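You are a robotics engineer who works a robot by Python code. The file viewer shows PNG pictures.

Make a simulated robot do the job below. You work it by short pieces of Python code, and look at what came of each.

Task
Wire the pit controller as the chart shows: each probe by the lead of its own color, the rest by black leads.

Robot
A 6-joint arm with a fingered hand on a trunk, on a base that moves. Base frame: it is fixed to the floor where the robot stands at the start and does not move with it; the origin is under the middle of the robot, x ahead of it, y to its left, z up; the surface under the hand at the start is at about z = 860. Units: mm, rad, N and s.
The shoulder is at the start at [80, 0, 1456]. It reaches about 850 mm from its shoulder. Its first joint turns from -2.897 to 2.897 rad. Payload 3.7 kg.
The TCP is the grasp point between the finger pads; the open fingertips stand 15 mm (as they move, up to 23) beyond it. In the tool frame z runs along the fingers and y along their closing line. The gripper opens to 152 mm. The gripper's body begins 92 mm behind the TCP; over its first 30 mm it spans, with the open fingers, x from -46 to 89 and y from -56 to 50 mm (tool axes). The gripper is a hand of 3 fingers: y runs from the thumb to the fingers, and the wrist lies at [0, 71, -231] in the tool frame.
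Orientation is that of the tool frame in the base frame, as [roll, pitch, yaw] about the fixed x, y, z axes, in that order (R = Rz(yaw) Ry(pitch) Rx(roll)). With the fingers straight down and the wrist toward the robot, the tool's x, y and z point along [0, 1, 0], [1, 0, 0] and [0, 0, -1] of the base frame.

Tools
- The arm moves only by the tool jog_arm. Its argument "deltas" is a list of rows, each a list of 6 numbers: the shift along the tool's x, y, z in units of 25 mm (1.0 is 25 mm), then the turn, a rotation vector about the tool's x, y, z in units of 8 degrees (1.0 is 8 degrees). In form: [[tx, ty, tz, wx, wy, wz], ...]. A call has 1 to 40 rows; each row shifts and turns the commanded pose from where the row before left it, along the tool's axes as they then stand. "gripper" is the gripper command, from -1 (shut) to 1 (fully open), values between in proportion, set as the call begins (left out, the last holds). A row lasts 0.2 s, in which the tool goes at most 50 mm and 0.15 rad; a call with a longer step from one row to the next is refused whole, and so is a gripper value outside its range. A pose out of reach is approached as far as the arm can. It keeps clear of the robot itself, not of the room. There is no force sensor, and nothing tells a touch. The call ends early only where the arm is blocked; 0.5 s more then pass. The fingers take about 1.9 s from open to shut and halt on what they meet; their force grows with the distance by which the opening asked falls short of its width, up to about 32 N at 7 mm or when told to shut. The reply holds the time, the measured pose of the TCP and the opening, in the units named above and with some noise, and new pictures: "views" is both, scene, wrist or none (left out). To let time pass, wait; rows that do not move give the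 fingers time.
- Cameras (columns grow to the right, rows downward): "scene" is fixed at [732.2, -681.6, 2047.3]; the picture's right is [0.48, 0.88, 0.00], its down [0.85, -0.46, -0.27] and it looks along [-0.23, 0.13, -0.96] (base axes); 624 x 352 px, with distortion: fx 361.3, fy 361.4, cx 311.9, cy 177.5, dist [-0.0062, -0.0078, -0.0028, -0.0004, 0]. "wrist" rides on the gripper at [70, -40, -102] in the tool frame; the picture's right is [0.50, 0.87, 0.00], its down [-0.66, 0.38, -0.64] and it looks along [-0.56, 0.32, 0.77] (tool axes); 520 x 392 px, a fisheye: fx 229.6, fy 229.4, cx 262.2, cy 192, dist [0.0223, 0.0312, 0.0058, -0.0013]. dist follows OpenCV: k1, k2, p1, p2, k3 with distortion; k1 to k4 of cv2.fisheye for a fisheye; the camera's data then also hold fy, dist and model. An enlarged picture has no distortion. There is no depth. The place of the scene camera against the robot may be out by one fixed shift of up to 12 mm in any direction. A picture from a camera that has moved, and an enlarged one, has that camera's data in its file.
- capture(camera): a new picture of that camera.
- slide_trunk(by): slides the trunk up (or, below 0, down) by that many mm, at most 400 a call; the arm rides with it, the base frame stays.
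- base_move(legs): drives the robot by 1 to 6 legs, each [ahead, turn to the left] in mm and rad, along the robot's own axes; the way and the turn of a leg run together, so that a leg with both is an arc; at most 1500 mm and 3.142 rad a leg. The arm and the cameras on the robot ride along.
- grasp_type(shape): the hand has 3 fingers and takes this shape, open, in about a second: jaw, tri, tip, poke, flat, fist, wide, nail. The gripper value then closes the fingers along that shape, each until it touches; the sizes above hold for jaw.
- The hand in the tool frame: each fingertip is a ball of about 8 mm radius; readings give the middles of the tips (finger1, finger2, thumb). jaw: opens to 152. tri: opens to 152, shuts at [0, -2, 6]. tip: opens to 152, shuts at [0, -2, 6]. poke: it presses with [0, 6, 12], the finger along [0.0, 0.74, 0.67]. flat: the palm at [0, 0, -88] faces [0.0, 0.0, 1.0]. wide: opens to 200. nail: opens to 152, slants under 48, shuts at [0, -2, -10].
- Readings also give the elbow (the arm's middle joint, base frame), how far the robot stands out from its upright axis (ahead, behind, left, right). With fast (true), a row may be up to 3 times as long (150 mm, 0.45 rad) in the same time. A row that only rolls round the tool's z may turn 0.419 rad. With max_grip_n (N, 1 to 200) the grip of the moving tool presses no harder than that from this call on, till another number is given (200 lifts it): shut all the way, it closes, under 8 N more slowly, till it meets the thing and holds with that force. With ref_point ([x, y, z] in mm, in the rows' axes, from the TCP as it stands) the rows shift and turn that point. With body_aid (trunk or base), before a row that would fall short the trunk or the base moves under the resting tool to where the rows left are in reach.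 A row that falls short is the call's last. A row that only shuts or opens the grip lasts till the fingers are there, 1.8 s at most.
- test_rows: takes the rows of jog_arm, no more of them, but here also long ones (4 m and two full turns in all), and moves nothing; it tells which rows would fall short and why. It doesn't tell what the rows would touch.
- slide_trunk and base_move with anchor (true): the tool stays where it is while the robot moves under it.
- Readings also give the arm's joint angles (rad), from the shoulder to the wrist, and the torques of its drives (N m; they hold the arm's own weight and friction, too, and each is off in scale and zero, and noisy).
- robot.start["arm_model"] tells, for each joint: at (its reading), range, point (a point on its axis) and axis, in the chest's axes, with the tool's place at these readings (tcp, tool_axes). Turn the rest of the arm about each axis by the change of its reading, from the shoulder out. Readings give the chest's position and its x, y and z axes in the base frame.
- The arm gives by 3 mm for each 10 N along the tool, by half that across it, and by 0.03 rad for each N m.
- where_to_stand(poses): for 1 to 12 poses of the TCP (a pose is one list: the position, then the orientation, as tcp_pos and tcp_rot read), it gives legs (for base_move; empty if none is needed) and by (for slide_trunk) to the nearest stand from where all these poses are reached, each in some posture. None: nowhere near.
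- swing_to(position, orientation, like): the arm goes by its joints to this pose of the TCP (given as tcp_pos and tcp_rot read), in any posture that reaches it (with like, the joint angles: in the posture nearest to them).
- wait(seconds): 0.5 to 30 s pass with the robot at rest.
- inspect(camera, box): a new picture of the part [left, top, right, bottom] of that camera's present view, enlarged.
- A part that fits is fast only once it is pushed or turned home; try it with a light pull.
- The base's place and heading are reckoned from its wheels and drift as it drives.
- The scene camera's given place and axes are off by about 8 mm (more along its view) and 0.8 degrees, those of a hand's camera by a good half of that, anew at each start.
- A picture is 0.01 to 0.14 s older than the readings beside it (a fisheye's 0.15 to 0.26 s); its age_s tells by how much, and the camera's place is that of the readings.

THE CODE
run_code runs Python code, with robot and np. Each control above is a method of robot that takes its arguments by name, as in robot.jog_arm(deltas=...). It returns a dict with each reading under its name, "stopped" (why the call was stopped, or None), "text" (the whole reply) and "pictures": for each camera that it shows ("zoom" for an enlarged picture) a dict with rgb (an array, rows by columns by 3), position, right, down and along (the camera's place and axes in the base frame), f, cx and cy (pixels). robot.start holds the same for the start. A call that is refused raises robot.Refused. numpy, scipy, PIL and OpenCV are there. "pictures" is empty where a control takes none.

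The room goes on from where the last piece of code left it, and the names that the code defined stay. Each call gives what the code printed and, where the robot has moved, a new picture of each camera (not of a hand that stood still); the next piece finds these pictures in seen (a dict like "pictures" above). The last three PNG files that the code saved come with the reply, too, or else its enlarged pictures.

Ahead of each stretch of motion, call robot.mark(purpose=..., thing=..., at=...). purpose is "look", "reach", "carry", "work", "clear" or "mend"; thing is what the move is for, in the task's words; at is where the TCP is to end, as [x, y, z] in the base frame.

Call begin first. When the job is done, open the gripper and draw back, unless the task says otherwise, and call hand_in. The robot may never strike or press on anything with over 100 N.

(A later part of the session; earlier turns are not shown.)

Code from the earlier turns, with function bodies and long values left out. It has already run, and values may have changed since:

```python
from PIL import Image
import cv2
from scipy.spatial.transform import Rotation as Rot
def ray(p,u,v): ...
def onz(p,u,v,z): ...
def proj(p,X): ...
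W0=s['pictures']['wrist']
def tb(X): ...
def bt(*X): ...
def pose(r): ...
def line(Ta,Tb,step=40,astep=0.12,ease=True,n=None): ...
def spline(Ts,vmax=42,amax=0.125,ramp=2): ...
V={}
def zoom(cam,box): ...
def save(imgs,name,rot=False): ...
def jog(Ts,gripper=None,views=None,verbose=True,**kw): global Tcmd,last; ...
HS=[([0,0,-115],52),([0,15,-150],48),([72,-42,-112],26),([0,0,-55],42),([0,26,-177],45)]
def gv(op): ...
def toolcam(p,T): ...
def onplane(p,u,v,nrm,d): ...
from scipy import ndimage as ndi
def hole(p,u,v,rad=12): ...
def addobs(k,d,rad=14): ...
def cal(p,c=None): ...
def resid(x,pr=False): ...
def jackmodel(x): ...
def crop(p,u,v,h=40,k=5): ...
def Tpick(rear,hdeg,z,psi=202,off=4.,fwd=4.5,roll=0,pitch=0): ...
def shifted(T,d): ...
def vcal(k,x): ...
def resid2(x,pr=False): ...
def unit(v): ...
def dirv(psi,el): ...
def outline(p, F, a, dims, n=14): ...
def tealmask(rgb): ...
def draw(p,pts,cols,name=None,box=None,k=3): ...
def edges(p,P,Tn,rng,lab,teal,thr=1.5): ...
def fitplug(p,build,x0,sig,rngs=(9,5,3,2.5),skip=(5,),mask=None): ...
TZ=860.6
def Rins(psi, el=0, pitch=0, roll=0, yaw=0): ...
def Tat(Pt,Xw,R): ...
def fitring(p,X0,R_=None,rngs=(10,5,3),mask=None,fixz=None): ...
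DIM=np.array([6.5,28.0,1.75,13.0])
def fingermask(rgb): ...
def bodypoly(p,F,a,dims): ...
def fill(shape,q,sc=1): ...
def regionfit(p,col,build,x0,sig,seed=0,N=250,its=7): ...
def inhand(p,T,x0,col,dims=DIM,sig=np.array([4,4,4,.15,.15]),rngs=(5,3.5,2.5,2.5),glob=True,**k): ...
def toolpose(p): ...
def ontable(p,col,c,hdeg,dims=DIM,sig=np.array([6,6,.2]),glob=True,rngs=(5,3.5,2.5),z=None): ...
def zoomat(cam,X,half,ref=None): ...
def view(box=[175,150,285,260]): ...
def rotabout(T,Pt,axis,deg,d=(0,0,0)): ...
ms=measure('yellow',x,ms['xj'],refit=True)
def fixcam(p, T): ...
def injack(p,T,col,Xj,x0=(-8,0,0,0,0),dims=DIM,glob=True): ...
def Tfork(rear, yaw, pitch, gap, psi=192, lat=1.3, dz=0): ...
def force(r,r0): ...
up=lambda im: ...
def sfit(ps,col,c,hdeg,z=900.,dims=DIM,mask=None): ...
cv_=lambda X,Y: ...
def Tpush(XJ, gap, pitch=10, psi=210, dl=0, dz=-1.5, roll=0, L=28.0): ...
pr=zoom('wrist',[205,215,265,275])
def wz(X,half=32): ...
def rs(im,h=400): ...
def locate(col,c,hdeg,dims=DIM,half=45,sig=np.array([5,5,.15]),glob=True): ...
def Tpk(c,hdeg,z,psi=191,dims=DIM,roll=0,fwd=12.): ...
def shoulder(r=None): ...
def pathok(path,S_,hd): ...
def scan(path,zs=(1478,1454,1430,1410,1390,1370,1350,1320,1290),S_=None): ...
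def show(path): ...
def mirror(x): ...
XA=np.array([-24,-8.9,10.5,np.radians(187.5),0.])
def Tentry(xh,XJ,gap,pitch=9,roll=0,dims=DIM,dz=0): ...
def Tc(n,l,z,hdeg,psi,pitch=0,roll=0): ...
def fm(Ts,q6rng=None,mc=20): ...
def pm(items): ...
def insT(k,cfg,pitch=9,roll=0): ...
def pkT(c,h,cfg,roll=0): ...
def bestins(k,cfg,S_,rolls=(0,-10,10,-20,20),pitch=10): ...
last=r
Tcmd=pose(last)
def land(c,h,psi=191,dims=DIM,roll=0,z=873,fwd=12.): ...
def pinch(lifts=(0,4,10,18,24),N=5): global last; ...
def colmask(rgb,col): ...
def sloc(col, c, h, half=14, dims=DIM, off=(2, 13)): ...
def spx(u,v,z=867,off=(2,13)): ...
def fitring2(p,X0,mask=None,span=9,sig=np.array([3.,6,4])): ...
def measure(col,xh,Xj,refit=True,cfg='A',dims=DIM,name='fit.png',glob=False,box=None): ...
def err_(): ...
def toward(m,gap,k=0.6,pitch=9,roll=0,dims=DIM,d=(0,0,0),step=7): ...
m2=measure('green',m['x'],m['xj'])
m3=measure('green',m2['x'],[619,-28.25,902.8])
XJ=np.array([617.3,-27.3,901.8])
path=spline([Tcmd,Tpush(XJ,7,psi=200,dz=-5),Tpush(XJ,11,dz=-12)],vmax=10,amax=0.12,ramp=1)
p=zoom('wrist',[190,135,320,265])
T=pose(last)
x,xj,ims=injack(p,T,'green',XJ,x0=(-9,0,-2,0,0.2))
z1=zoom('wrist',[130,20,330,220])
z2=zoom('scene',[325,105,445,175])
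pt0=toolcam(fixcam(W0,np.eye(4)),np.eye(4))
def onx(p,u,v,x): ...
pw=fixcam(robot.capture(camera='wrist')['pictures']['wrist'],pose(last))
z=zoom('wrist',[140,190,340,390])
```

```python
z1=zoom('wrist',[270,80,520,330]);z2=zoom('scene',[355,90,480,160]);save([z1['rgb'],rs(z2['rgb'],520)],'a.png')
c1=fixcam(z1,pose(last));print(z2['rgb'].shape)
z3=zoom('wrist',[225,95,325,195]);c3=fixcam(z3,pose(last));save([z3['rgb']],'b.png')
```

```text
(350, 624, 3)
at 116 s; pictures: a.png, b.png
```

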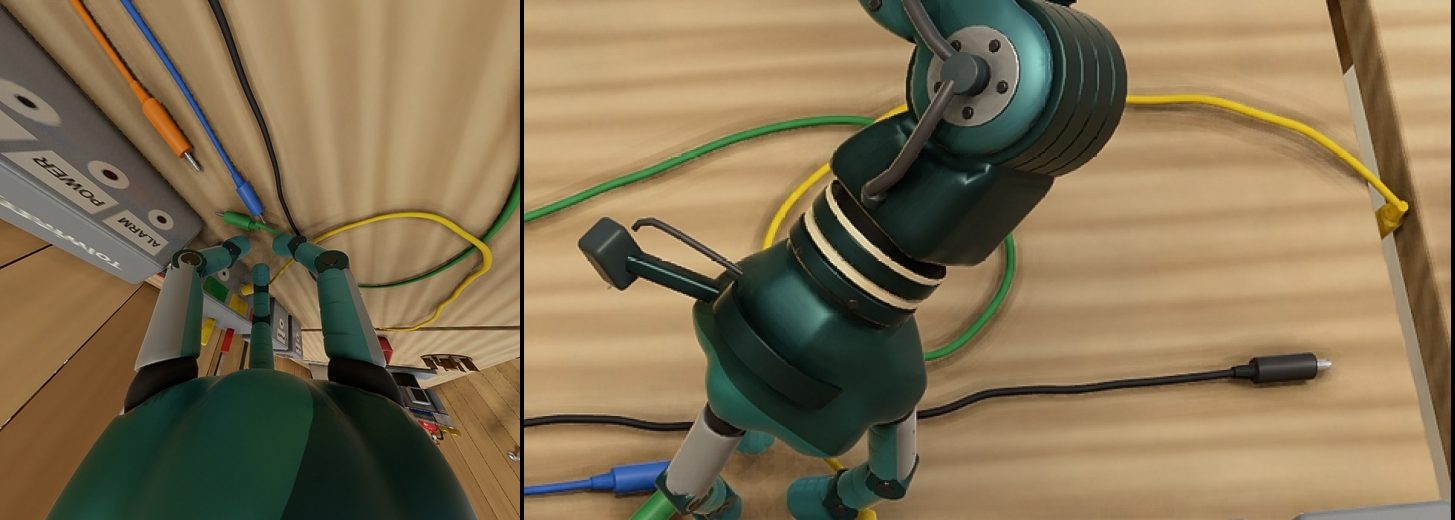

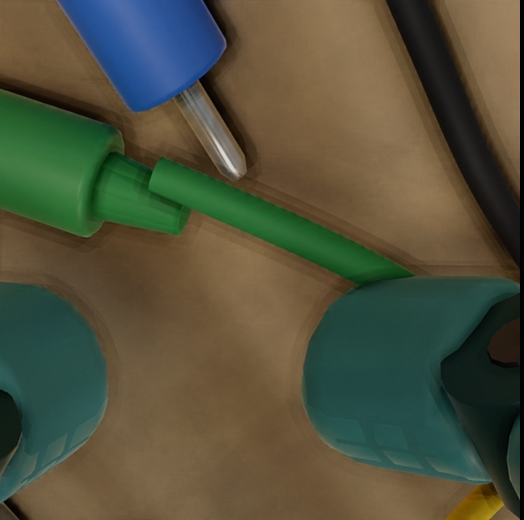

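```python
for uv in((160,175),(280,225),(400,280),(235,172)): print(uv,[np.round(tb(onz(c3,*uv,z))[:2],1).tolist() for z in(863,867,871)])
FA=np.radians([30,150,270])
def fingers(T,op=None,r=None):
    # points along the three fingers (table frame) and their radii
    if r is None: r=np.interp(op,[0,13,26,35,60],[8,14,22,26,40])
    r=np.broadcast_to(r,(3,));Ps=[];Rs=[]
    for a,ri in zip(FA,r):
        K=np.array([[ri,6.3],[ri+10.9,-14.3],[np.interp(ri,[8,15.2,22.4,26,40],[45,50.3,55.5,57.7,66]),-42.7],[np.interp(ri,[8,40],[40,48]),-88]]);rr=[7.3,9,10.8,11]
        for i in range(3):
            for t in np.linspace(0,1,9)[:-1]:
                k=K[i]*(1-t)+K[i+1]*t;Ps.append([k[0]*np.cos(a),k[0]*np.sin(a),k[1]]);Rs.append(rr[i]*(1-t)+rr[i+1]*t if i!=1 else 10.7)
    return tb(np.array(Ps)@T[:3,:3].T+T[:3,3]),np.array(Rs)
def clear(T,op=None,r=None,npanel=617.,plugs=()):
    P_,R_=fingers(T,op,r)
    dn=np.maximum(npanel-P_[:,0],P_[:,0]-npanel-79);dz=P_[:,2]-936.2
    d=np.where((dn>0)&(dz>0),np.hypot(dn,dz),np.maximum(dn,dz))-R_
    out=[d.min(),(P_[:,2]-TZ-R_).min()]
    for l in plugs:
        q=np.clip(P_[:,0],npanel-28,npanel);out.append((np.sqrt((P_[:,0]-q)**2+(P_[:,1]-l)**2+(P_[:,2]-901.8)**2)-6.5-R_).min())
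    return np.round(out,1)
print('entry check',clear(m3['T'],r=[12.7,12.5,15.2],npanel=617.3,plugs=[12.7]),clear(shifted(m3['T'],(-4.7,-3,-1.1)),28,npanel=617.3))
P=np.array([549,-33.]);hc=-48
path=spline([Tcmd,Tc(556,-30,906,hc,228,pitch=3),Tc(P[0],P[1],900,hc,180)],vmax=20);show(path);print([clear(T,24)[0] for T in path])
Tl=Tc(P[0],P[1],873.5,hc,180);show([Tl]);print(clear(Tl,20));scan([Tl])
```

```text
(160, 175) [[564.5, -50.8], [562.8, -52.4], [561.1, -53.9]]
(280, 225) [[554.3, -38.3], [552.8, -40.2], [551.4, -42.2]]
(400, 280) [[543.9, -24.6], [542.8, -27.0], [541.7, -29.3]]
(235, 172) [[555.9, -47.1], [554.5, -48.8], [553.0, -50.4]]
entry check [ 1.8 32.1 13.3] [-0.2 29.5]
rows 14 margin -0.02 at 13 chart 278 probes 55 wall 251 jump 0.11 q end [-0.79, 0.64, 0.0, 0.79, -0.37, -2.03, -0.59]
[np.float64(21.0), np.float64(18.9), np.float64(16.1), np.float64(13.8), np.float64(11.4), np.float64(9.0), np.float64(7.7), np.float64(6.9), np.float64(6.5), np.float64(6.1), np.float64(6.0), np.float64(6.1), np.float64(6.5), np.float64(6.8)]
rows 1 margin 0.14 at 0 chart 286 probes 43 wall 251 jump 0.00 q end [-0.79, 0.71, 0.0, 0.55, -0.35, -1.87, -0.53]
[ 7.2 -0.7]
1478 margin -9.00 at 0 chart 303 probes 43 wall 251 jump 0.00
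1454 margin 0.14 at 0 chart 286 probes 43 wall 251 jump 0.00
1430 margin -0.01 at 0 chart 278 probes 43 wall 251 jump 0.00
1410 margin -0.10 at 0 chart 275 probes 43 wall 251 jump 0.00
1390 margin -0.18 at 0 chart 272 probes 43 wall 251 jump 0.00
1370 margin -0.26 at 0 chart 269 probes 43 wall 251 jump 0.00
1350 margin -0.32 at 0 chart 268 probes 43 wall 251 jump 0.00
1320 margin -0.41 at 0 chart 266 probes 43 wall 251 jump 0.00
1290 margin -0.50 at 0 chart 265 probes 43 wall 251 jump 0.00
at 116 s; pictures: none, as the robot has not moved
```

```python
P=np.array([546,-31.]);hc=-51
path=spline([Tcmd,Tc(555,-29,902,hc,230,pitch=3),Tc(549,-30,899,hc,200),Tc(P[0],P[1],889,hc,186)],vmax=20);assert show(path)
robot.mark(purpose='mend',thing='green lead, fallen left plug',at=[float(v) for v in bt(P[0],P[1],873.5)])
r=jog(path,gripper=gv(22),max_grip_n=5)
z4=zoom('wrist',[190,110,340,260]);c4=fixcam(z4,pose(last));save([z4['rgb']],'a.png');print(last['fingertips'])
```

```text
rows 13 margin 0.03 at 11 chart 278 probes 57 wall 257 jump 0.12 q end [-0.8, 0.64, 0.0, 0.75, -0.39, -1.98, -0.62]
stopped None | tcp(t) [544.6 -30.  888.6] err(t) [-1.4  1.  -0.4] roterr deg [-0.2 -0.1 -0.3] open 21.1 t 119.3
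[[16.1, 9.0, 6.4], [-16.1, 9.2, 5.7], [-0.5, -18.9, 5.9]]
at 119 s; pictures: scene, wrist, a.png
```

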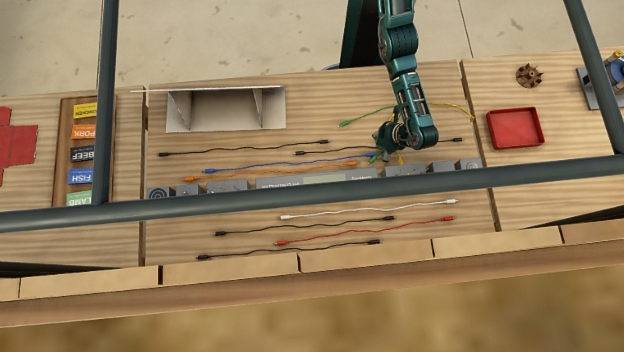

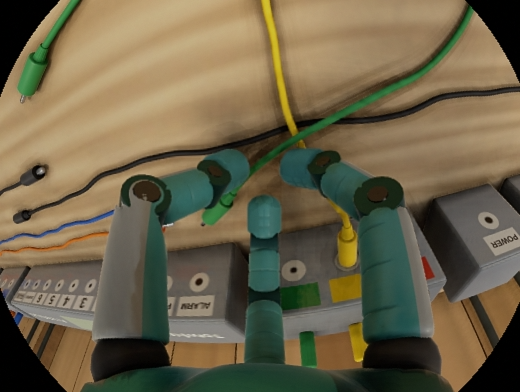

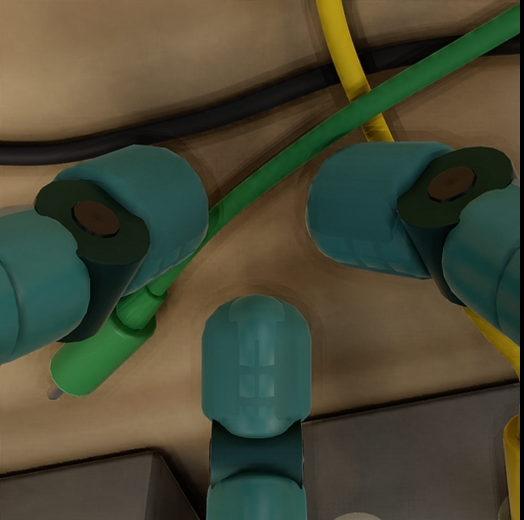

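```python
o=np.array(c3['position']);nn=np.cross(ray(c3,160,175),ray(c3,400,280))
for uv in((160,283),(200,240),(240,197),(290,160),(330,131),(370,105),(420,72)):
    d=ray(c4,*uv);o4=np.array(c4['position']);X=o4+d*((o-o4)@nn)/(d@nn);print(uv,tb(X),'| z868',tb(onz(c4,*uv,868))[:2])
print('yellow',tb(onz(c4,380,130,866)),tb(onz(c4,350,75,866)),'black',tb(onz(c4,230,115,863)),tb(onz(c4,60,150,863)))
P_,R_=fingers(pose(last),21);print(P_[[0,24,48]])
```

```text
(160, 283) [533.8 -44.1 897.4] | z868 [556.1 -55. ]
(200, 240) [528.6 -35.9 895.7] | z868 [547.7 -43.5]
(240, 197) [523.7 -28.1 894.1] | z868 [540.  -33.1]
(290, 160) [526.  -20.6 883. ] | z868 [534.7 -22. ]
(330, 131) [528.5 -13.6 872.2] | z868 [530.8 -13.8]
(370, 105) [533.4  -5.6 857. ] | z868 [527.7  -6. ]
(420, 72) [540.8   7.1 833.5] | z868 [523.9   3.1]
yellow [534.1  -5.  866. ] [522.3  -8.4 866. ] black [525.5 -30.9 863. ] [524.  -64.1 863. ]
[[539.8 -11.7 882.2]
 [562.9 -35.  882.3]
 [531.2 -43.3 882.3]]
at 119 s; pictures: none, as the robot has not moved
```

```python
print('plug now',tb(onz(c4,78,385,867.1)),tb(onz(c4,132,322,867.1)))
Tl=Tc(545.5,-36,873.8,-55,186);path=line(Tcmd,Tl,step=6);assert show(path)
r=jog(path)
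jog([Tcmd.copy()],gripper=-1,max_grip_n=5);last=robot.wait(seconds=0.5);print(last['opening'],last['fingertips'],tb(pose(last)[:3,3]))
z5=zoom('wrist',[190,110,340,260]);save([z5['rgb']],'a.png')
```

```text
plug now [581.6 -84.9 867.1] [565.8 -65.1 867.1]
rows 3 margin 0.05 at 0 chart 282 probes 45 wall 254 jump 0.05 q end [-0.78, 0.68, 0.0, 0.61, -0.34, -1.9, -0.53]
stopped None | tcp(t) [545.4 -34.3 877.3] err(t) [-0.1  1.7  3.5] roterr deg [-0.2  0.   0.1] open 21.6 t 120.4
stopped None | tcp(t) [545.7 -34.9 878.1] err(t) [0.2 1.1 4.3] roterr deg [-0.2  0.2 -0. ] open 2.7 t 122.3
2.7 [[6.7, 3.5, 8.1], [-3.2, 2.3, 7.4], [0.4, -14.8, 5.6]] [546.  -34.9 877.9]
at 123 s; pictures: scene, wrist, a.png
```

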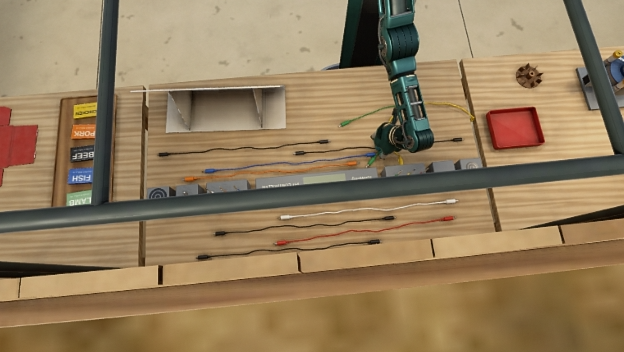

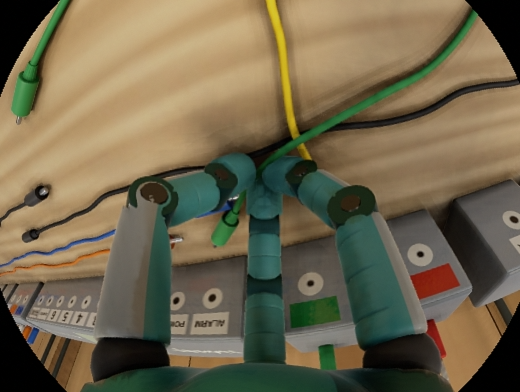

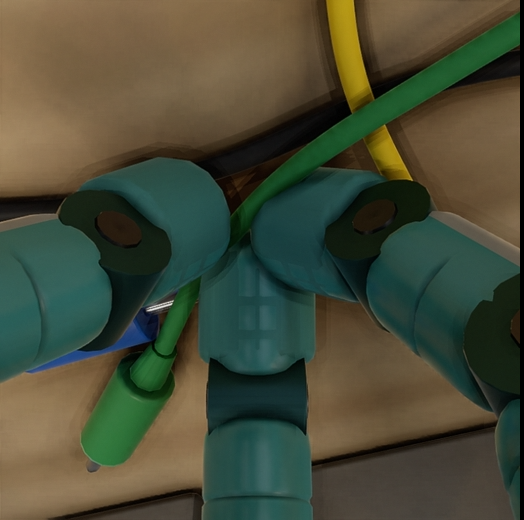

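```python
T0=Tcmd.copy()
way=[shifted(T0,(0,0,5)),shifted(T0,(0,0,14)),Tc(540,-33,900,-42,186),Tc(528,-28,918,-15,186),Tc(522,-26,922,0,186)]
path=[way[0]]+spline(way,vmax=14);assert show(path)
r=jog(path);print(last['fingertips'])
z5=zoom('wrist',[160,110,340,290]);z6=zoom('scene',[345,115,425,160]);save([z5['rgb'],rs(z6['rgb'],520)],'a.png')
```

```text
rows 12 margin -0.01 at 4 chart 278 probes 49 wall 254 jump 0.13 q end [-0.9, 0.34, 0.0, 1.39, -0.71, -1.83, -1.52]
Traceback (most recent call last):
  File "code111", line 3, in <module>
    path=[way[0]]+spline(way,vmax=14);assert show(path)
                                             ~~~~^^^^^^
AssertionError
at 123 s; pictures: none, as the robot has not moved
```

```python
way=[shifted(T0,(0,0,5)),Tc(545,-35.5,887,-52,186),Tc(540,-33,899,-35,186),Tc(528,-28,916,-10,186),Tc(522,-26,922,0,186)]
path=[way[0]]+spline(way,vmax=14);assert show(path)
r=jog(path);print(last['fingertips'])
z5=zoom('wrist',[160,110,340,290]);z6=zoom('scene',[345,115,425,160]);save([z5['rgb'],rs(z6['rgb'],520)],'a.png')
```

```text
rows 11 margin 0.02 at 3 chart 278 probes 49 wall 254 jump 0.13 q end [-0.9, 0.34, 0.0, 1.39, -0.71, -1.83, -1.52]
stopped None | tcp(t) [521.4 -25.7 923.5] err(t) [-0.6  0.3  1.5] roterr deg [-0.1 -0.   0. ] open 2.5 t 125.4
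[[6.7, 3.5, 8.1], [-3.2, 2.3, 7.4], [0.4, -14.8, 5.6]]
at 125 s; pictures: scene, wrist, a.png
```

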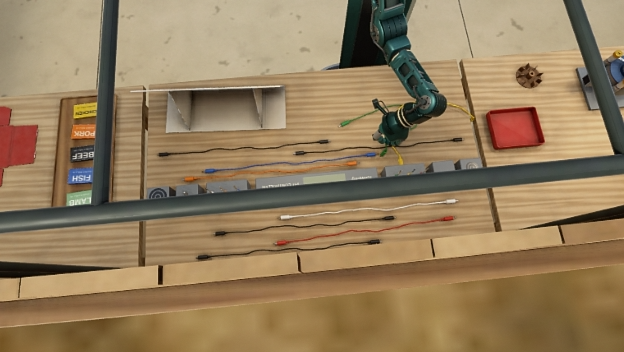

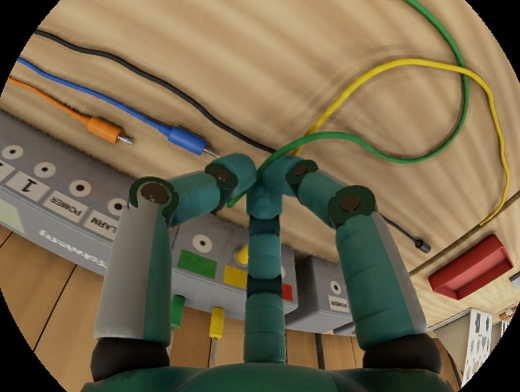

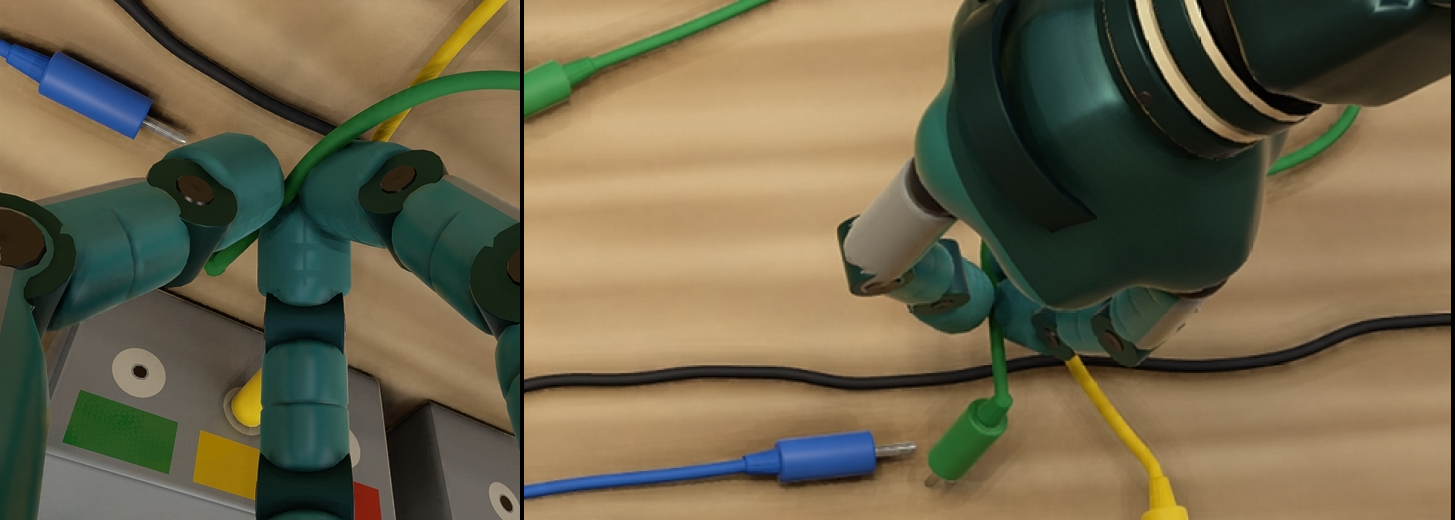

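```python
way=[Tcmd,Tc(505,15,942,0,186),Tc(478,85,938,0,186),Tc(462,95,912,0,186),Tc(440,95,890,0,186),Tc(414,95,878,0,186)]
path=spline(way,vmax=18);assert show(path)
for hh in(-30,-15,0,20): show([Tpk((478,95),hh,895),Tpk((478,95),hh,873)])
robot.mark(purpose='mend',thing='green lead, fallen left plug',at=[float(v) for v in way[-1][:3,3]])
r=jog(path)
z5=zoom('wrist',[160,110,340,290]);z6=zoom('scene',[345,85,465,155]);save([z5['rgb'],rs(z6['rgb'],520)],'a.png')
```

```text
rows 15 margin -0.04 at 8 chart 281 probes 90 wall 333 jump 0.05 q end [-1.31, 0.23, 0.0, 1.39, -0.61, -2.0, -1.11]
Traceback (most recent call last):
  File "code113", line 2, in <module>
    path=spline(way,vmax=18);assert show(path)
                                    ~~~~^^^^^^
AssertionError
at 125 s; pictures: none, as the robot has not moved
```

```python
for cc_ in((478,95),(485,60),(480,130)):
  for hh in(-30,-15,0,20): print(cc_,hh,end=' ');show([Tpk(cc_,hh,895),Tpk(cc_,hh,873)])
way=[Tcmd,Tc(505,15,942,10,186),Tc(478,90,938,22,186),Tc(463,97,912,22,186),Tc(441,92,890,22,186),Tc(416,86,878,22,186)]
path=spline(way,vmax=18);show(path)
```

```text
(478, 95) -30 rows 2 margin -0.09 at 0 chart 350 probes 148 wall 359 jump 0.12 q end [-1.19, 0.49, 0.0, 0.96, -0.44, -2.01, -0.71]
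(478, 95) -15 rows 2 margin -0.01 at 0 chart 348 probes 149 wall 379 jump 0.11 q end [-1.22, 0.43, 0.0, 1.07, -0.55, -1.94, -0.96]
(478, 95) 0 rows 2 margin 0.10 at 0 chart 343 probes 149 wall 385 jump 0.10 q end [-1.24, 0.36, 0.0, 1.18, -0.64, -1.83, -1.19]
(478, 95) 20 rows 2 margin 0.28 at 0 chart 334 probes 149 wall 386 jump 0.09 q end [-1.25, 0.27, 0.0, 1.32, -0.7, -1.66, -1.49]
(485, 60) -30 rows 2 margin -0.08 at 0 chart 332 probes 133 wall 352 jump 0.11 q end [-1.11, 0.44, 0.0, 1.05, -0.48, -2.01, -0.8]
(485, 60) -15 rows 2 margin 0.01 at 0 chart 331 probes 135 wall 372 jump 0.10 q end [-1.14, 0.38, 0.0, 1.15, -0.59, -1.92, -1.04]
(485, 60) 0 rows 2 margin 0.13 at 0 chart 327 probes 136 wall 378 jump 0.09 q end [-1.16, 0.31, 0.0, 1.26, -0.66, -1.81, -1.27]
(485, 60) 20 rows 2 margin 0.32 at 0 chart 321 probes 136 wall 379 jump 0.09 q end [-1.16, 0.22, 0.0, 1.38, -0.7, -1.62, -1.57]
(480, 130) -30 rows 2 margin -0.05 at 0 chart 373 probes 159 wall 357 jump 0.14 q end [-1.25, 0.6, 0.0, 0.77, -0.39, -1.95, -0.62]
(480, 130) -15 rows 2 margin 0.01 at 0 chart 370 probes 160 wall 377 jump 0.12 q end [-1.28, 0.52, 0.0, 0.9, -0.52, -1.91, -0.86]
(480, 130) 0 rows 2 margin 0.11 at 0 chart 363 probes 160 wall 383 jump 0.11 q end [-1.3, 0.45, 0.0, 1.03, -0.61, -1.82, -1.1]
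(480, 130) 20 rows 2 margin 0.27 at 0 chart 352 probes 159 wall 384 jump 0.10 q end [-1.31, 0.35, 0.0, 1.19, -0.69, -1.67, -1.41]
rows 15 margin 0.14 at 5 chart 280 probes 90 wall 333 jump 0.05 q end [-1.32, 0.14, 0.0, 1.52, -0.69, -1.79, -1.44]
at 125 s; pictures: none, as the robot has not moved
```

```python
robot.mark(purpose='mend',thing='green lead, fallen left plug',at=[float(v) for v in way[-1][:3,3]])
r=jog(path)
z5=zoom('wrist',[160,110,340,290]);z6=zoom('scene',[345,85,465,155]);save([z5['rgb'],rs(z6['rgb'],520)],'a.png')
```

```text
stopped None | tcp(t) [416.3  86.7 877.8] err(t) [ 0.3  0.7 -0.2] roterr deg [ 0.3  0.  -0.2] open 2.5 t 128.9
at 129 s; pictures: scene, wrist, a.png
```

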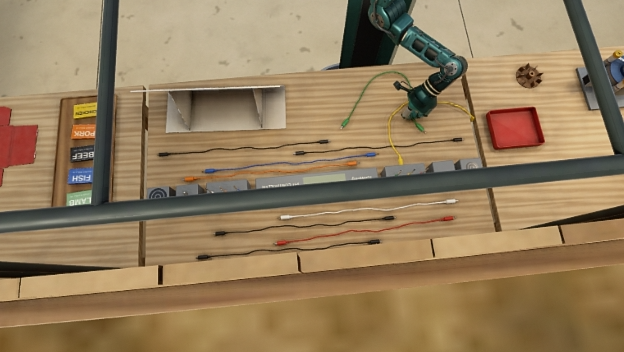

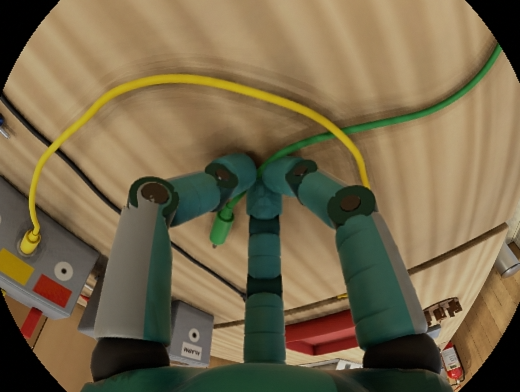

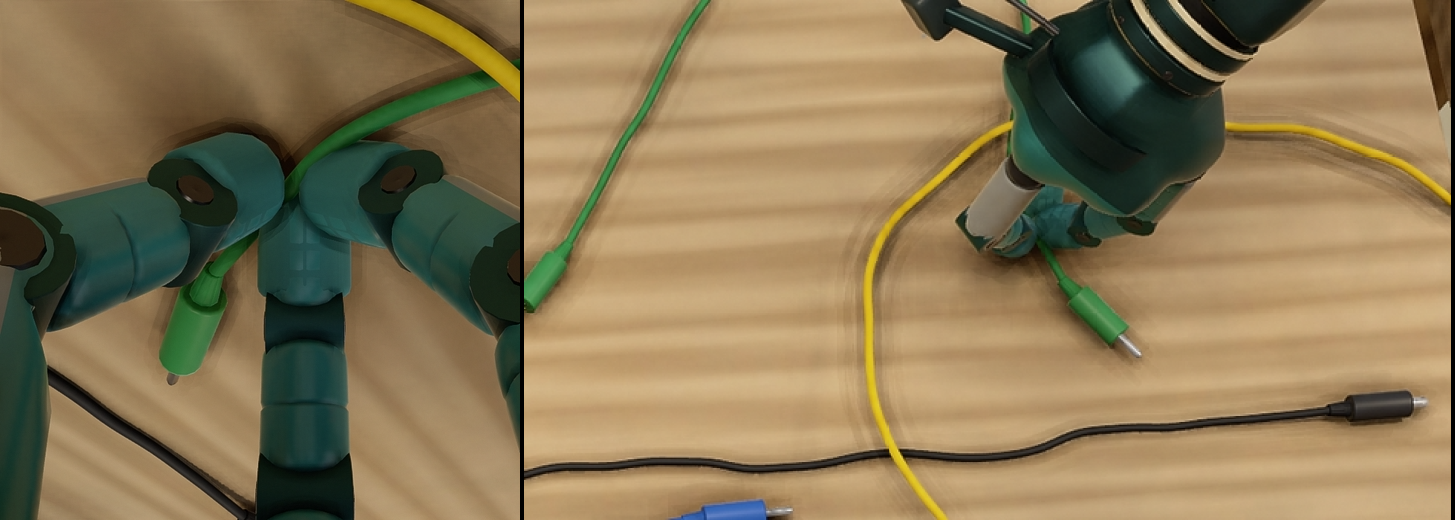

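```python
seen_=set()
def scan_(nm,o,depth=0):
    if id(o) in seen_ or depth>2: return
    if isinstance(o,dict):
        seen_.add(id(o))
        if 'fingertips' in o and 'clock' in o: print(nm,o['clock'],o['opening'],o['fingertips'],np.round(tb(pose(o)[:3,3]),1))
        elif 'rgb' in o: pics.append((nm,o))
        else:
            for k,v in list(o.items())[:60]: scan_(nm+'.'+str(k),v,depth+1)
    elif isinstance(o,(list,tuple)) and len(o)<60:
        for i,v in enumerate(o): scan_(nm+'[%d]'%i,v,depth+1)
pics=[]
for k,v in list(globals().items()):
    if k not in('pics','seen_') and not k.startswith('__'): scan_(k,v)
print([(n_,p_['rgb'].shape[:2],np.round(tb(p_['position'])).tolist()) for n_,p_ in pics if tb(p_['position'])[2]<1200])
import os,glob as _g;print(sorted(_g.glob('*.png')),os.getcwd())
c,h,im=locate('green',(465,108),40);save([im],'a.png')
```

```text
s 0.0 151.9 [[72.8, 41.6, 6.0], [-72.2, 42.7, 6.9], [0.5, -83.8, 5.8]] [ 597.3  -42.8 1095.5]
r 128.9 2.5 [[6.7, 3.5, 8.1], [-3.2, 2.3, 7.4], [0.4, -14.8, 5.6]] [416.3  86.7 877.8]
[('seen.wrist', (392, 520), [373.0, 20.0, 979.0]), ('p', (520, 520), [508.0, -95.0, 989.0]), ('W0', (392, 520), [533.0, 5.0, 1199.0]), ('m.p', (520, 520), [495.0, -76.0, 1001.0]), ('t', (520, 520), [79.0, -8.0, -103.0]), ('z', (520, 520), [508.0, -95.0, 989.0]), ('V.a', (392, 520), [317.0, -218.0, 1163.0]), ('V.a1', (520, 520), [317.0, -218.0, 1163.0]), ('V.a2', (520, 520), [317.0, -218.0, 1163.0]), ('V.a3', (520, 520), [317.0, -218.0, 1163.0]), ('V.b', (392, 520), [26.0, -389.0, 1171.0]), ('V.b1', (520, 520), [26.0, -389.0, 1171.0]), ('V.b2', (520, 520), [26.0, -389.0, 1171.0]), ('V.b3', (520, 520), [26.0, -389.0, 1171.0]), ('V.b4', (520, 520), [26.0, -389.0, 1171.0]), ('V.b5', (520, 520), [26.0, -389.0, 1171.0]), ('V.b6', (520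, 520), [26.0, -389.0, 1171.0]), ('V.b7', (520, 520), [26.0, -389.0, 1171.0]), ('V.b8', (520, 520), [26.0, -389.0, 1171.0]), ('V.b9', (520, 520), [26.0, -389.0, 1171.0]), ('V.c', (392, 520), [292.0, -233.0, 1014.0]), ('V.c1', (520, 520), [292.0, -233.0, 1014.0]), ('V.c3', (520, 520), [292.0, -233.0, 1014.0]), ('V.c5', (520, 520), [292.0, -233.0, 1014.0]), ('V.c6', (520, 520), [292.0, -233.0, 1014.0]), ('V.c7', (520, 520), [292.0, -233.0, 1014.0]), ('V.d', (392, 520), [301.0, -230.0, 995.0]), ('V.d1', (520, 520), [301.0, -230.0, 995.0]), ('V.e1', (520, 520), [301.0, -231.0, 978.0]), ('V.f1', (520, 520), [299.0, -232.0, 980.0]), ('V.g1', (520, 520), [300.0, -231.0, 1009.0]), ('V.h1', (520, 520), [300.0, -232.0, 996.0]), ('V.i1', (520, 520), [297.0, -241.0, 979.0]), ('V.i2', (520, 520), [296.0, -241.0, 978.0]), ('V.j1', (520, 520), [295.0, -243.0, 982.0]), ('V.k', (392, 520), [298.0, -234.0, 1002.0]), ('V.k1', (520, 520), [298.0, -234.0, 1002.0]), ('V.l1', (520, 520), [299.0, -234.0, 1010.0]), ('V.l2', (520, 520), [299.0, -234.0, 1010.0]), ('V.l4', (520, 520), [299.0, -234.0, 1010.0]), ('V.m', (392, 520), [300.0, -234.0, 998.0]), ('V.m1', (520, 520), [300.0, -234.0, 998.0]), ('V.n1', (520, 520), [318.0, -225.0, 979.0]), ('V.n2', (520, 520), [316.0, -226.0, 980.0]), ('V.n3', (520, 520), [317.0, -226.0, 980.0]), ('V.o1', (520, 520), [318.0, -225.0, 1000.0]), ('V.o3', (520, 520), [318.0, -225.0, 1000.0]), ('V.p', (392, 520), [471.0, -41.0, 989.0]), ('V.p1', (520, 520), [471.0, -41.0, 989.0]), ('V.p3', (520, 520), [471.0, -41.0, 989.0]), ('V.p5', (520, 520), [471.0, -41.0, 989.0]), ('V.r1', (520, 520), [489.0, -44.0, 998.0]), ('V.r2', (520, 520), [481.0, -61.0, 980.0]), ('ct', (392, 520), [80.0, -9.0, -102.0]), ('ct1', (520, 520), [80.0, -9.0, -102.0]), ('c0', (392, 520), [79.0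, -9.0, -103.0]), ('c1', (520, 520), [511.0, -98.0, 986.0]), ('d1', (520, 520), [296.0, -231.0, 996.0]), ('et', (520, 520), [79.0, -12.0, -97.0]), ('ft', (520, 520), [79.0, -12.0, -98.0]), ('gt', (392, 520), [81.0, -11.0, -97.0]), ('h1', (520, 520), [297.0, -233.0, 991.0]), ('m1', (520, 520), [297.0, -235.0, 993.0]), ('p1', (520, 520), [472.0, -44.0, 985.0]), ('pw', (392, 520), [511.0, -98.0, 986.0]), ('ms.p', (520, 520), [493.0, -42.0, 995.0]), ('pt', (520, 520), [81.0, -12.0, -98.0]), ('pg', (520, 520), [500.0, -34.0, 1046.0]), ('z1', (520, 520), [508.0, -95.0, 989.0]), ('pr', (520, 520), [503.0, -66.0, 997.0]), ('pb', (520, 520), [25.0, -391.0, 1167.0]), ('p9', (520, 520), [25.0, -391.0, 1167.0]), ('m2.p', (520, 520), [499.0, -73.0, 999.0]), ('m3.p', (520, 520), [505.0, -74.0, 999.0]), ('pt0', (392, 520), [80.0, -12.0, -98.0]), ('zc', (520, 520), [511.0, -98.0, 986.0]), ('z3', (520, 520), [508.0, -95.0, 989.0]), ('c3', (520, 520), [511.0, -98.0, 986.0]), ('z4', (520, 520), [469.0, -8.0, 991.0]), ('c4', (520, 520), [466.0, -11.0, 987.0]), ('z5', (520, 520), [373.0, 20.0, 979.0])]
['a.png', 'b.png', 'fit.png', 's.png', 'w.png'] /workdir/runs/start0
green centre [466.5 106.7] heading 37.4 (46, 0.28) (region [465.9 106.1] 37.5 )
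at 129 s; pictures: a.png
```

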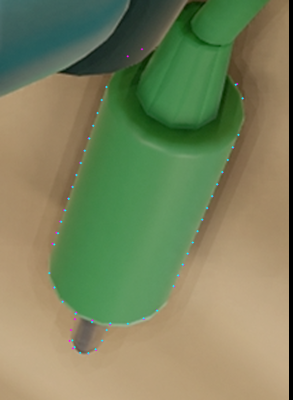

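```python
def sheet(keys,name,hh=330,ncol=5):
    ims=[]
    for k in keys:
        im=rs(V[k]['rgb'],hh).copy()[:,:hh];im=np.pad(im,((0,0),(0,hh-im.shape[1]),(0,0)));cv2.putText(im,k,(5,20),0,0.7,(255,255,255),2);ims.append(im)
    while len(ims)%ncol: ims.append(np.zeros_like(ims[0]))
    Image.fromarray(np.concatenate([np.concatenate(ims[i:i+ncol],1) for i in range(0,len(ims),ncol)],0)).save(name)
print(list(V.keys()))
sheet(['d1','e1','f1','g1','h1','i1','i2','j1','k1','l1','m1','n1','n2','n3','o1'],'a.png')
V['pr']=pr;V['ms']=ms['p'];sheet(['o3','p1','p3','p5','r1','r2','ms','pr'],'b.png',400,4);_=robot.capture(camera='scene')
```

```text
['a', 'a1', 'a2', 'a3', 's1', 's2', 'b', 'b1', 'b2', 'b3', 'b4', 'b5', 'b6', 'b7', 'b8', 'b9', 'c', 'c1', 'c2', 'c3', 'c4', 'c5', 'c6', 'c7', 'W0', 'd', 'd1', 'e1', 'f1', 'g1', 'g2', 'h1', 'i1', 'i2', 'j1', 'k', 'k1', 'k2', 'l1', 'l2', 'l3', 'l4', 'm', 'm1', 'n1', 'n2', 'n3', 'o1', 'o2', 'o3', 'p', 'p1', 'p2', 'p3', 'p4', 'p5', 'q4', 'r1', 'r2', 's3', 'w3', 's4']
at 129 s; pictures: a.png, b.png
```

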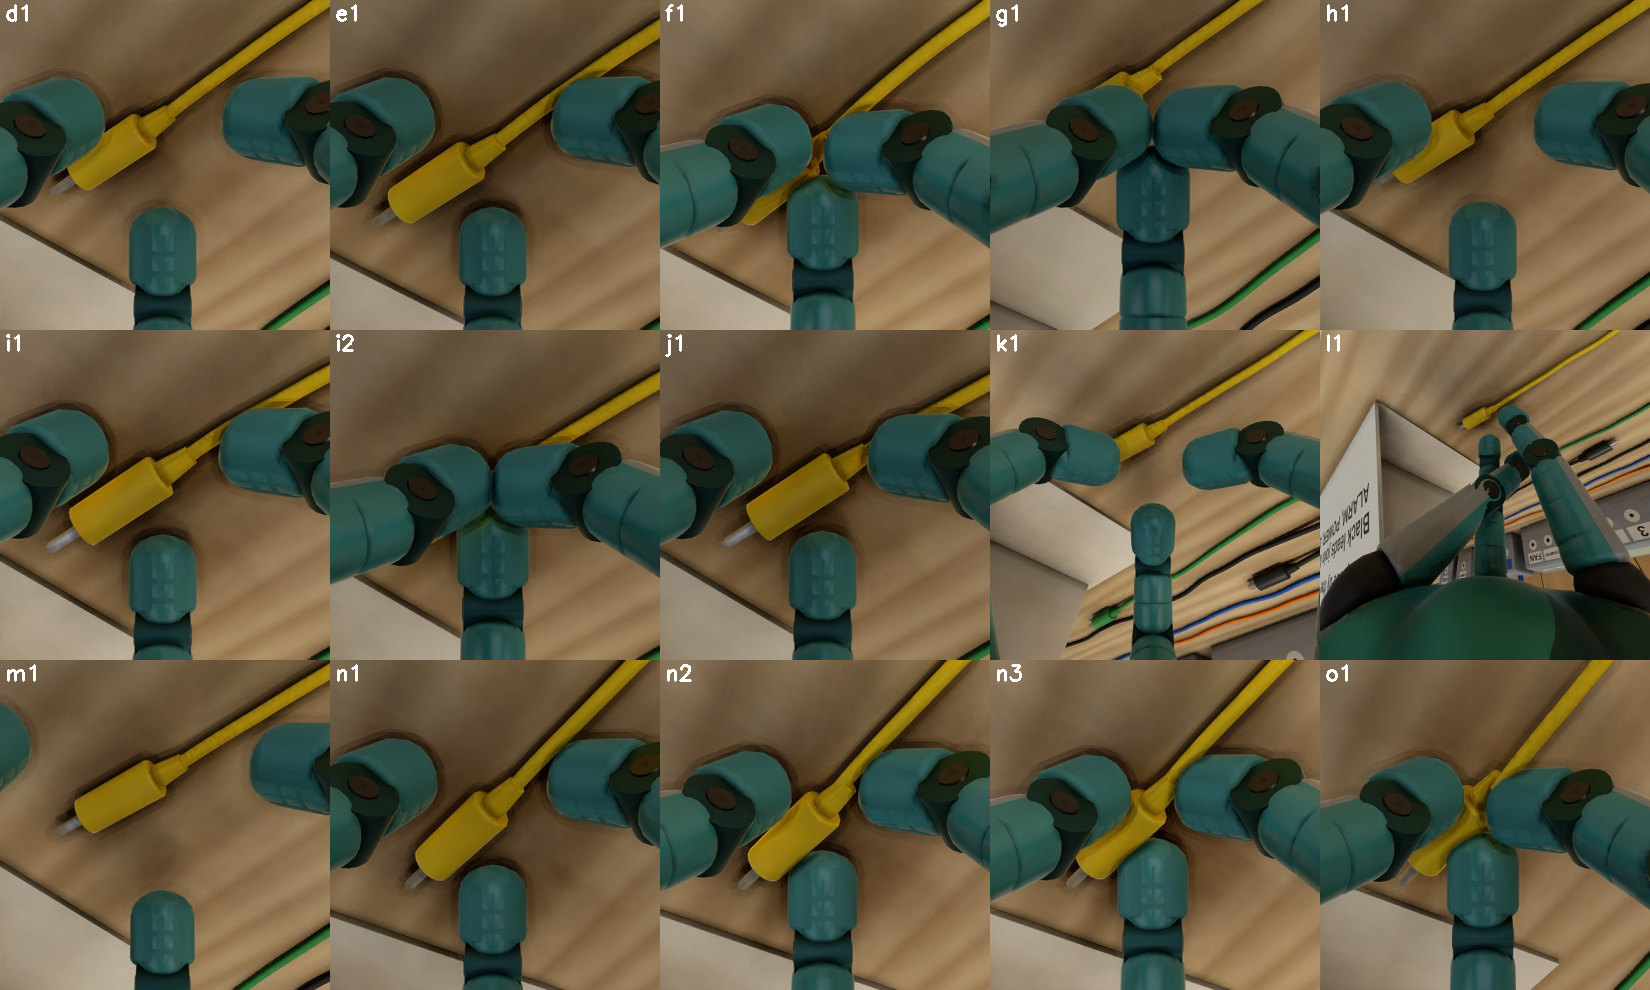

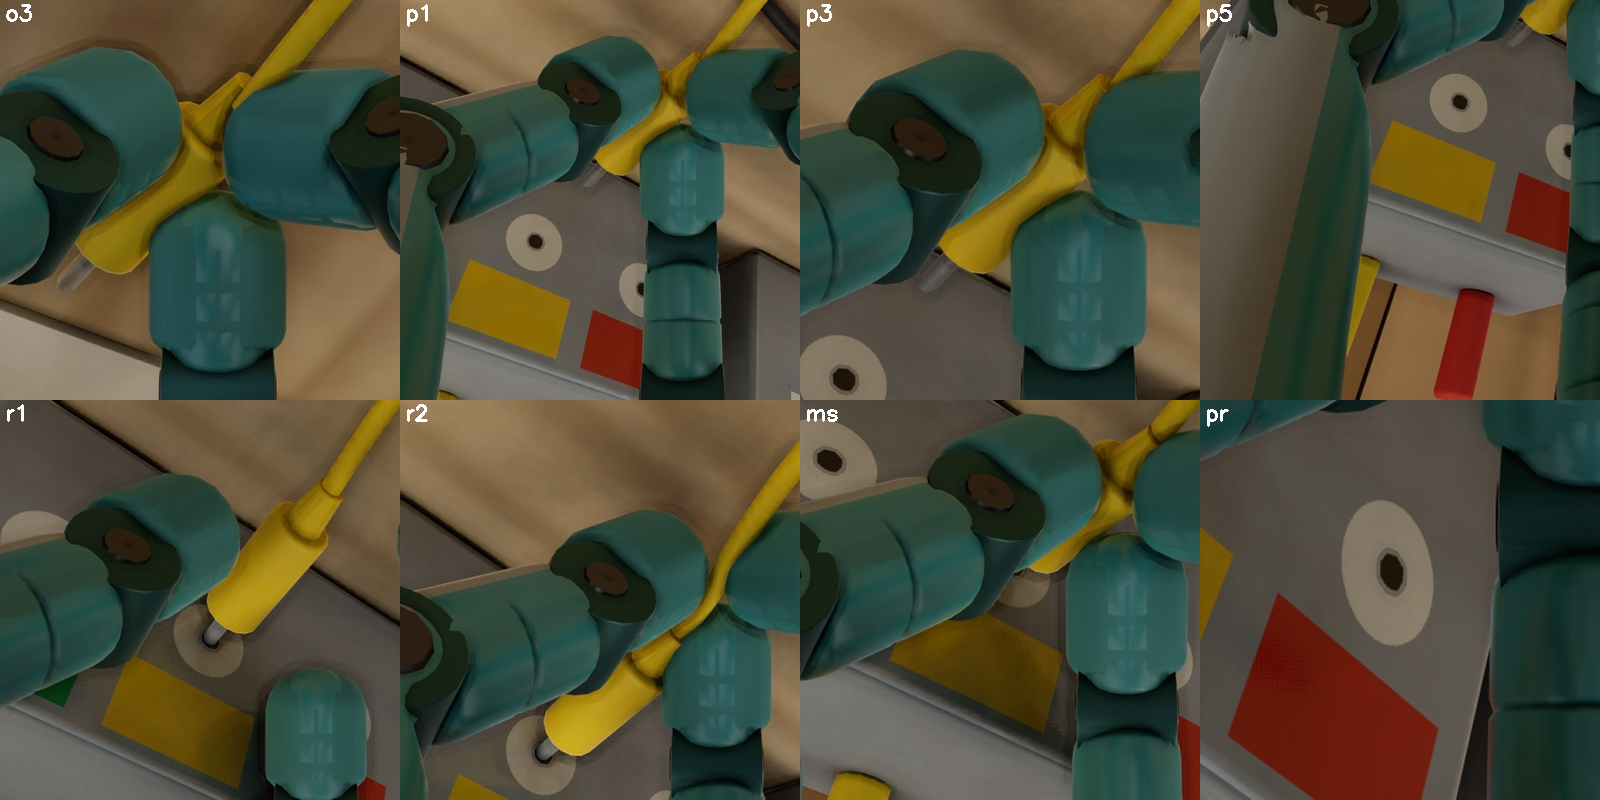

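```python
XJ=np.array([617.3,-27.3,901.8]);xq=m2['x']
for roll in(-20,0,10,20,30):
    for pitch in(3,6,9,12):
        T=Tentry(xq,XJ,-6,pitch,roll);S_,hd=shoulder();mm=pathok([T],S_,hd)[0][0]
        print(roll,pitch,'depth6',clear(T,r=[12.7,12.5,15.2],npanel=617.3,plugs=[12.7,-64.3]),'open20',clear(T,20,npanel=617.3)[0],'margin %.2f'%mm)
```

```text
-20 3 depth6 [-9.9 33.6  4.9 15.1] open20 -11.9 margin 0.19
-20 6 depth6 [-8.  31.4  4.5 14.3] open20 -11.0 margin 0.32
-20 9 depth6 [-6.2 29.3  4.1 13.5] open20 -8.8 margin 0.36
-20 12 depth6 [-3.8 27.2  3.7 12.7] open20 -7.1 margin 0.37
0 3 depth6 [-3.1 36.7 13.8 10.3] open20 -6.7 margin 0.37
0 6 depth6 [-1.7 34.5 13.4  9.5] open20 -5.1 margin 0.39
0 9 depth6 [-0.2 32.2 13.   8.8] open20 -3.3 margin 0.41
0 12 depth6 [ 1.5 29.9 12.6  7.9] open20 -1.6 margin 0.44
10 3 depth6 [-1.4 35.6 15.8  6. ] open20 -4.7 margin 0.40
10 6 depth6 [-0.  34.1 15.4  4.9] open20 -3.2 margin 0.42
10 9 depth6 [ 1.4 32.5 15.   3.9] open20 -1.6 margin 0.45
10 12 depth6 [ 3.  31.  14.6  2.9] open20 -0.2 margin 0.48
20 3 depth6 [-0.2 33.6 17.4  0.3] open20 -3.1 margin 0.44
20 6 depth6 [ 1.2 32.1 16.8 -0.6] open20 -2.0 margin 0.46
20 9 depth6 [ 2.6 30.7 16.2 -1.3] open20 -0.7 margin 0.49
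20 12 depth6 [ 3.9 29.2 15.6 -2. ] open20 0.6 margin 0.52
30 3 depth6 [ 0.3 31.6 19.3 -5.3] open20 -2.6 margin 0.49
30 6 depth6 [ 1.6 30.2 18.5 -6.3] open20 -1.2 margin 0.51
30 9 depth6 [ 3.  28.9 17.7 -7. ] open20 0.1 margin 0.54
30 12 depth6 [ 4.4 27.6 16.9 -7.4] open20 1.4 margin 0.57
at 129 s; pictures: none, as the robot has not moved
```

```python
def Tpk(c,hdeg,z,psi=201,dims=DIM,roll=0,fwd=7.,off=3.5):
    h=np.radians(hdeg);rear=np.array(c[:2])-dims[1]/2*np.array([np.cos(h),np.sin(h)])
    base=210+120*np.round((psi-210)/120)
    return Tpick(rear,hdeg,z,psi=psi,off=off if psi<base else -off,fwd=fwd,roll=roll)
robot.mark(purpose='reach',thing='green lead, left plug',at=[float(v) for v in Tpk(c,h,873)[:3,3]])
jog([Tcmd.copy()],gripper=gv(36))
path=spline([Tcmd,shifted(Tcmd,(6,3,12)),Tpk(c,h,893)],vmax=20);assert show(path)
r=jog(path);c,h,im=locate('green',c,h);save([im],'a.png')
```

```text
stopped None | tcp(t) [416.6  86.9 878. ] err(t) [0.6 0.9 0. ] roterr deg [ 0.3  0.  -0.2] open 35.1 t 129.9
rows 7 margin 0.20 at 0 chart 324 probes 166 wall 402 jump 0.10 q end [-1.28, 0.14, 0.0, 1.58, -0.66, -1.48, -1.92]
stopped None | tcp(t) [450.2 102.5 892.6] err(t) [-0.9  1.5 -0.4] roterr deg [-0.1  0.  -0.2] open 35.2 t 131.7
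green centre [467.  106.4] heading 40.9 (38, 0.52) (region [466.7 105.9] 41.0 )
at 132 s; pictures: scene, wrist, a.png
```

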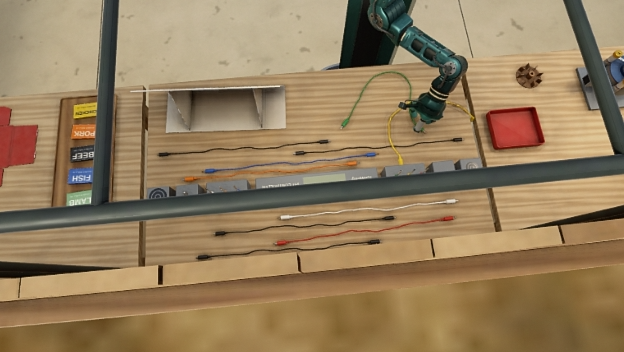

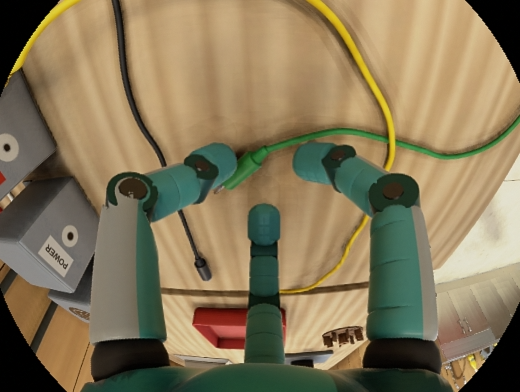

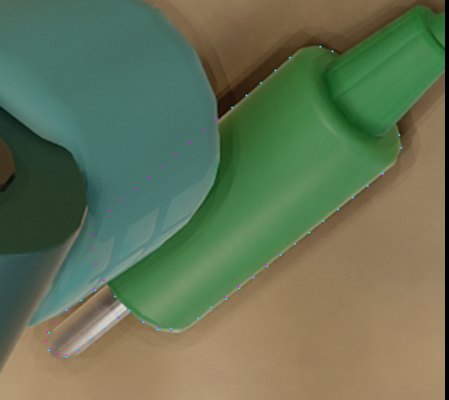

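```python
pw=fixcam(seen['wrist'],pose(last))
def rel(X,c,h):
    d=np.array(X[:2])-c;a=np.radians(h);return np.round([d@[np.cos(a),np.sin(a)]+14,d@[-np.sin(a),np.cos(a)]],1)
for uv,z in(((272,149),866),((285,143),865),((300,138),864),((320,133),863),((340,131),863)): print(uv,rel(tb(onz(pw,*uv,z)),c,h))
for psi,off in((201,3.5),(198,4),(195,4),(191,1)):
    P_,R_=fingers(Tpk(c,h,873,psi,off=off),36);print(psi,off,[rel(P_[i],c,h).tolist() for i in(0,24,48)])
```

```text
(272, 149) [-11.8   2.3]
(285, 143) [-20.2   4.9]
(300, 138) [-29.1   8.8]
(320, 133) [-40.6  14.8]
(340, 131) [-51.4  22. ]
201 3.5 [[-27.8, 9.0], [15.1, 25.5], [7.9, -19.9]]
198 4 [[-27.5, 11.3], [16.3, 25.5], [6.7, -19.5]]
195 4 [[-27.1, 13.1], [17.4, 25.0], [5.5, -19.4]]
191 1 [[-26.3, 12.5], [18.8, 21.3], [3.8, -22.2]]
at 132 s; pictures: none, as the robot has not moved
```

```python
pm_=toolcam(fixcam(m2['p'],m2['T']),m2['T']);im=m2['p']['rgb'].copy()
for psi,colr in((188,(255,255,0)),(196,(255,128,0)),(203,(255,0,0)),(210,(255,0,255)),(218,(0,0,255))):
    a=dirv(np.radians(psi),0);lat=np.array([-a[1],a[0],0]);o=np.array([0,0,11.5])+lat*(210-psi)*0.19
    for s_ in(-5,5,15,23,29.5,36):
        uv=proj(pm_,o+a*s_)[0];cv2.circle(im,tuple(int(v) for v in uv),4 if s_ in(23,36) else 2,colr,-1)
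save([im],'a.png');_=robot.capture(camera='scene')
```

```text
at 132 s; pictures: a.png
```

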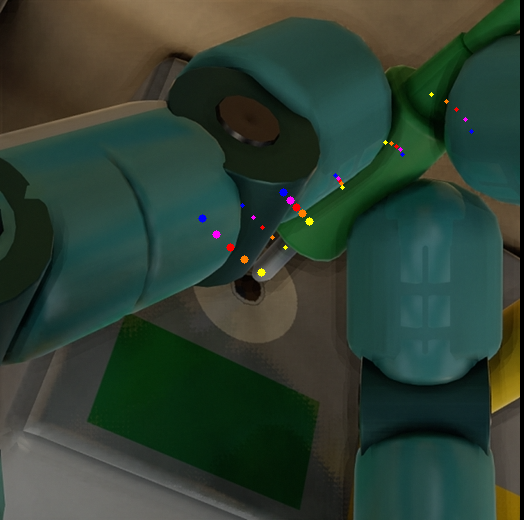

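```python
def Tpk(c,hdeg,z,psi=191,dims=DIM,roll=0,fwd=10.,off=1.5):
    h=np.radians(hdeg);rear=np.array(c[:2])-dims[1]/2*np.array([np.cos(h),np.sin(h)])
    base=210+120*np.round((psi-210)/120)
    return Tpick(rear,hdeg,z,psi=psi,off=off if psi<base else -off,fwd=fwd,roll=roll)
def land(c,h,psi=191,dims=DIM,roll=0,z=873,**k):
    err=err_();err[2]=0
    Tl=shifted(Tpk(c,h,z,psi,dims=dims,roll=roll,**k),-0.6*err)
    ang=Rot.from_matrix(Tcmd[:3,:3].T@Tl[:3,:3]).magnitude()
    path=line(Tcmd,shifted(Tl,(0,0,12)),astep=0.12)+[shifted(Tl,(0,0,d)) for d in (4,0)];assert show(path)
    return jog(path)
def pinch(lifts=(0,4,10,18,24),N=5):
    global last
    jog([Tcmd.copy()],gripper=-1,max_grip_n=N,verbose=False)
    last=robot.wait(seconds=0.5);print('shut',last['opening'],last['fingertips'],'z',last['tcp_pos'][2])
    T0=Tcmd.copy();return jog([shifted(T0,(0,0,d)) for d in lifts])
def held(col,x0,cfg='A',dims=DIM,name='a.png',glob=True,sig=np.array([3,3,2.5,.1,.08])):
    box=[195,135,305,245] if cfg=='A' else [221,135,331,245]
    p=zoom('wrist',box);T=pose(last);pt=toolcam(fixcam(p,T),T);bd=lambda x:(x[:3],dirv(x[3],x[4]),dims)
    x1=regionfit(pt,col,bd,x0,sig) if glob else np.array(x0)
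    x,im,st=fitplug(pt,bd,x1,sig,rngs=(5,3.5,2.5,2.5),mask=ndi.binary_dilation(fingermask(p['rgb'])&~colmask(p['rgb'],col),iterations=3))
    print('region',x1[:3],np.degrees(x1[3:]),'| front',x[:3],'psi %.1f el %.1f'%tuple(np.degrees(x[3:5])),'tip',x[:3]+dirv(*x[3:5])*dims[3],st,last['fingertips'])
    save([p['rgb'],rs(im,520)],name);return x
r=land(c,h,190,off=2)
r=pinch()
xg=held('green',np.array(XA)+[-1.5,0,0.5,0,0])
```

```text
rows 4 margin 0.48 at 1 chart 326 probes 162 wall 398 jump 0.06 q end [-1.28, 0.18, 0.0, 1.45, -0.69, -1.49, -1.76]
stopped None | tcp(t) [455.1 104.5 876. ] err(t) [0.  3.2 3. ] roterr deg [-0.1 -0.2 -0.2] open 35.7 t 132.8
shut 16.1 [[10.7, 6.0, 6.5], [-15.0, 8.6, 6.4], [-0.5, -17.0, 5.6]] z 875.8
stopped None | tcp(t) [455.3 103.  897.4] err(t) [0.2 1.6 0.4] roterr deg [-0.1 -0.2 -0.2] open 7.4 t 136.0
region [-25.7 -15.1  12.9] [198.    0.6] | front [-26.3 -14.9  12.5] psi 197.3 el 0.4 tip [-38.7 -18.8  12.6] (11, 0.47) [[1.2, 1.2, 4.6], [-12.2, 6.8, 4.8], [0.6, -13.6, 5.3]]
at 136 s; pictures: scene, wrist, a.png
```

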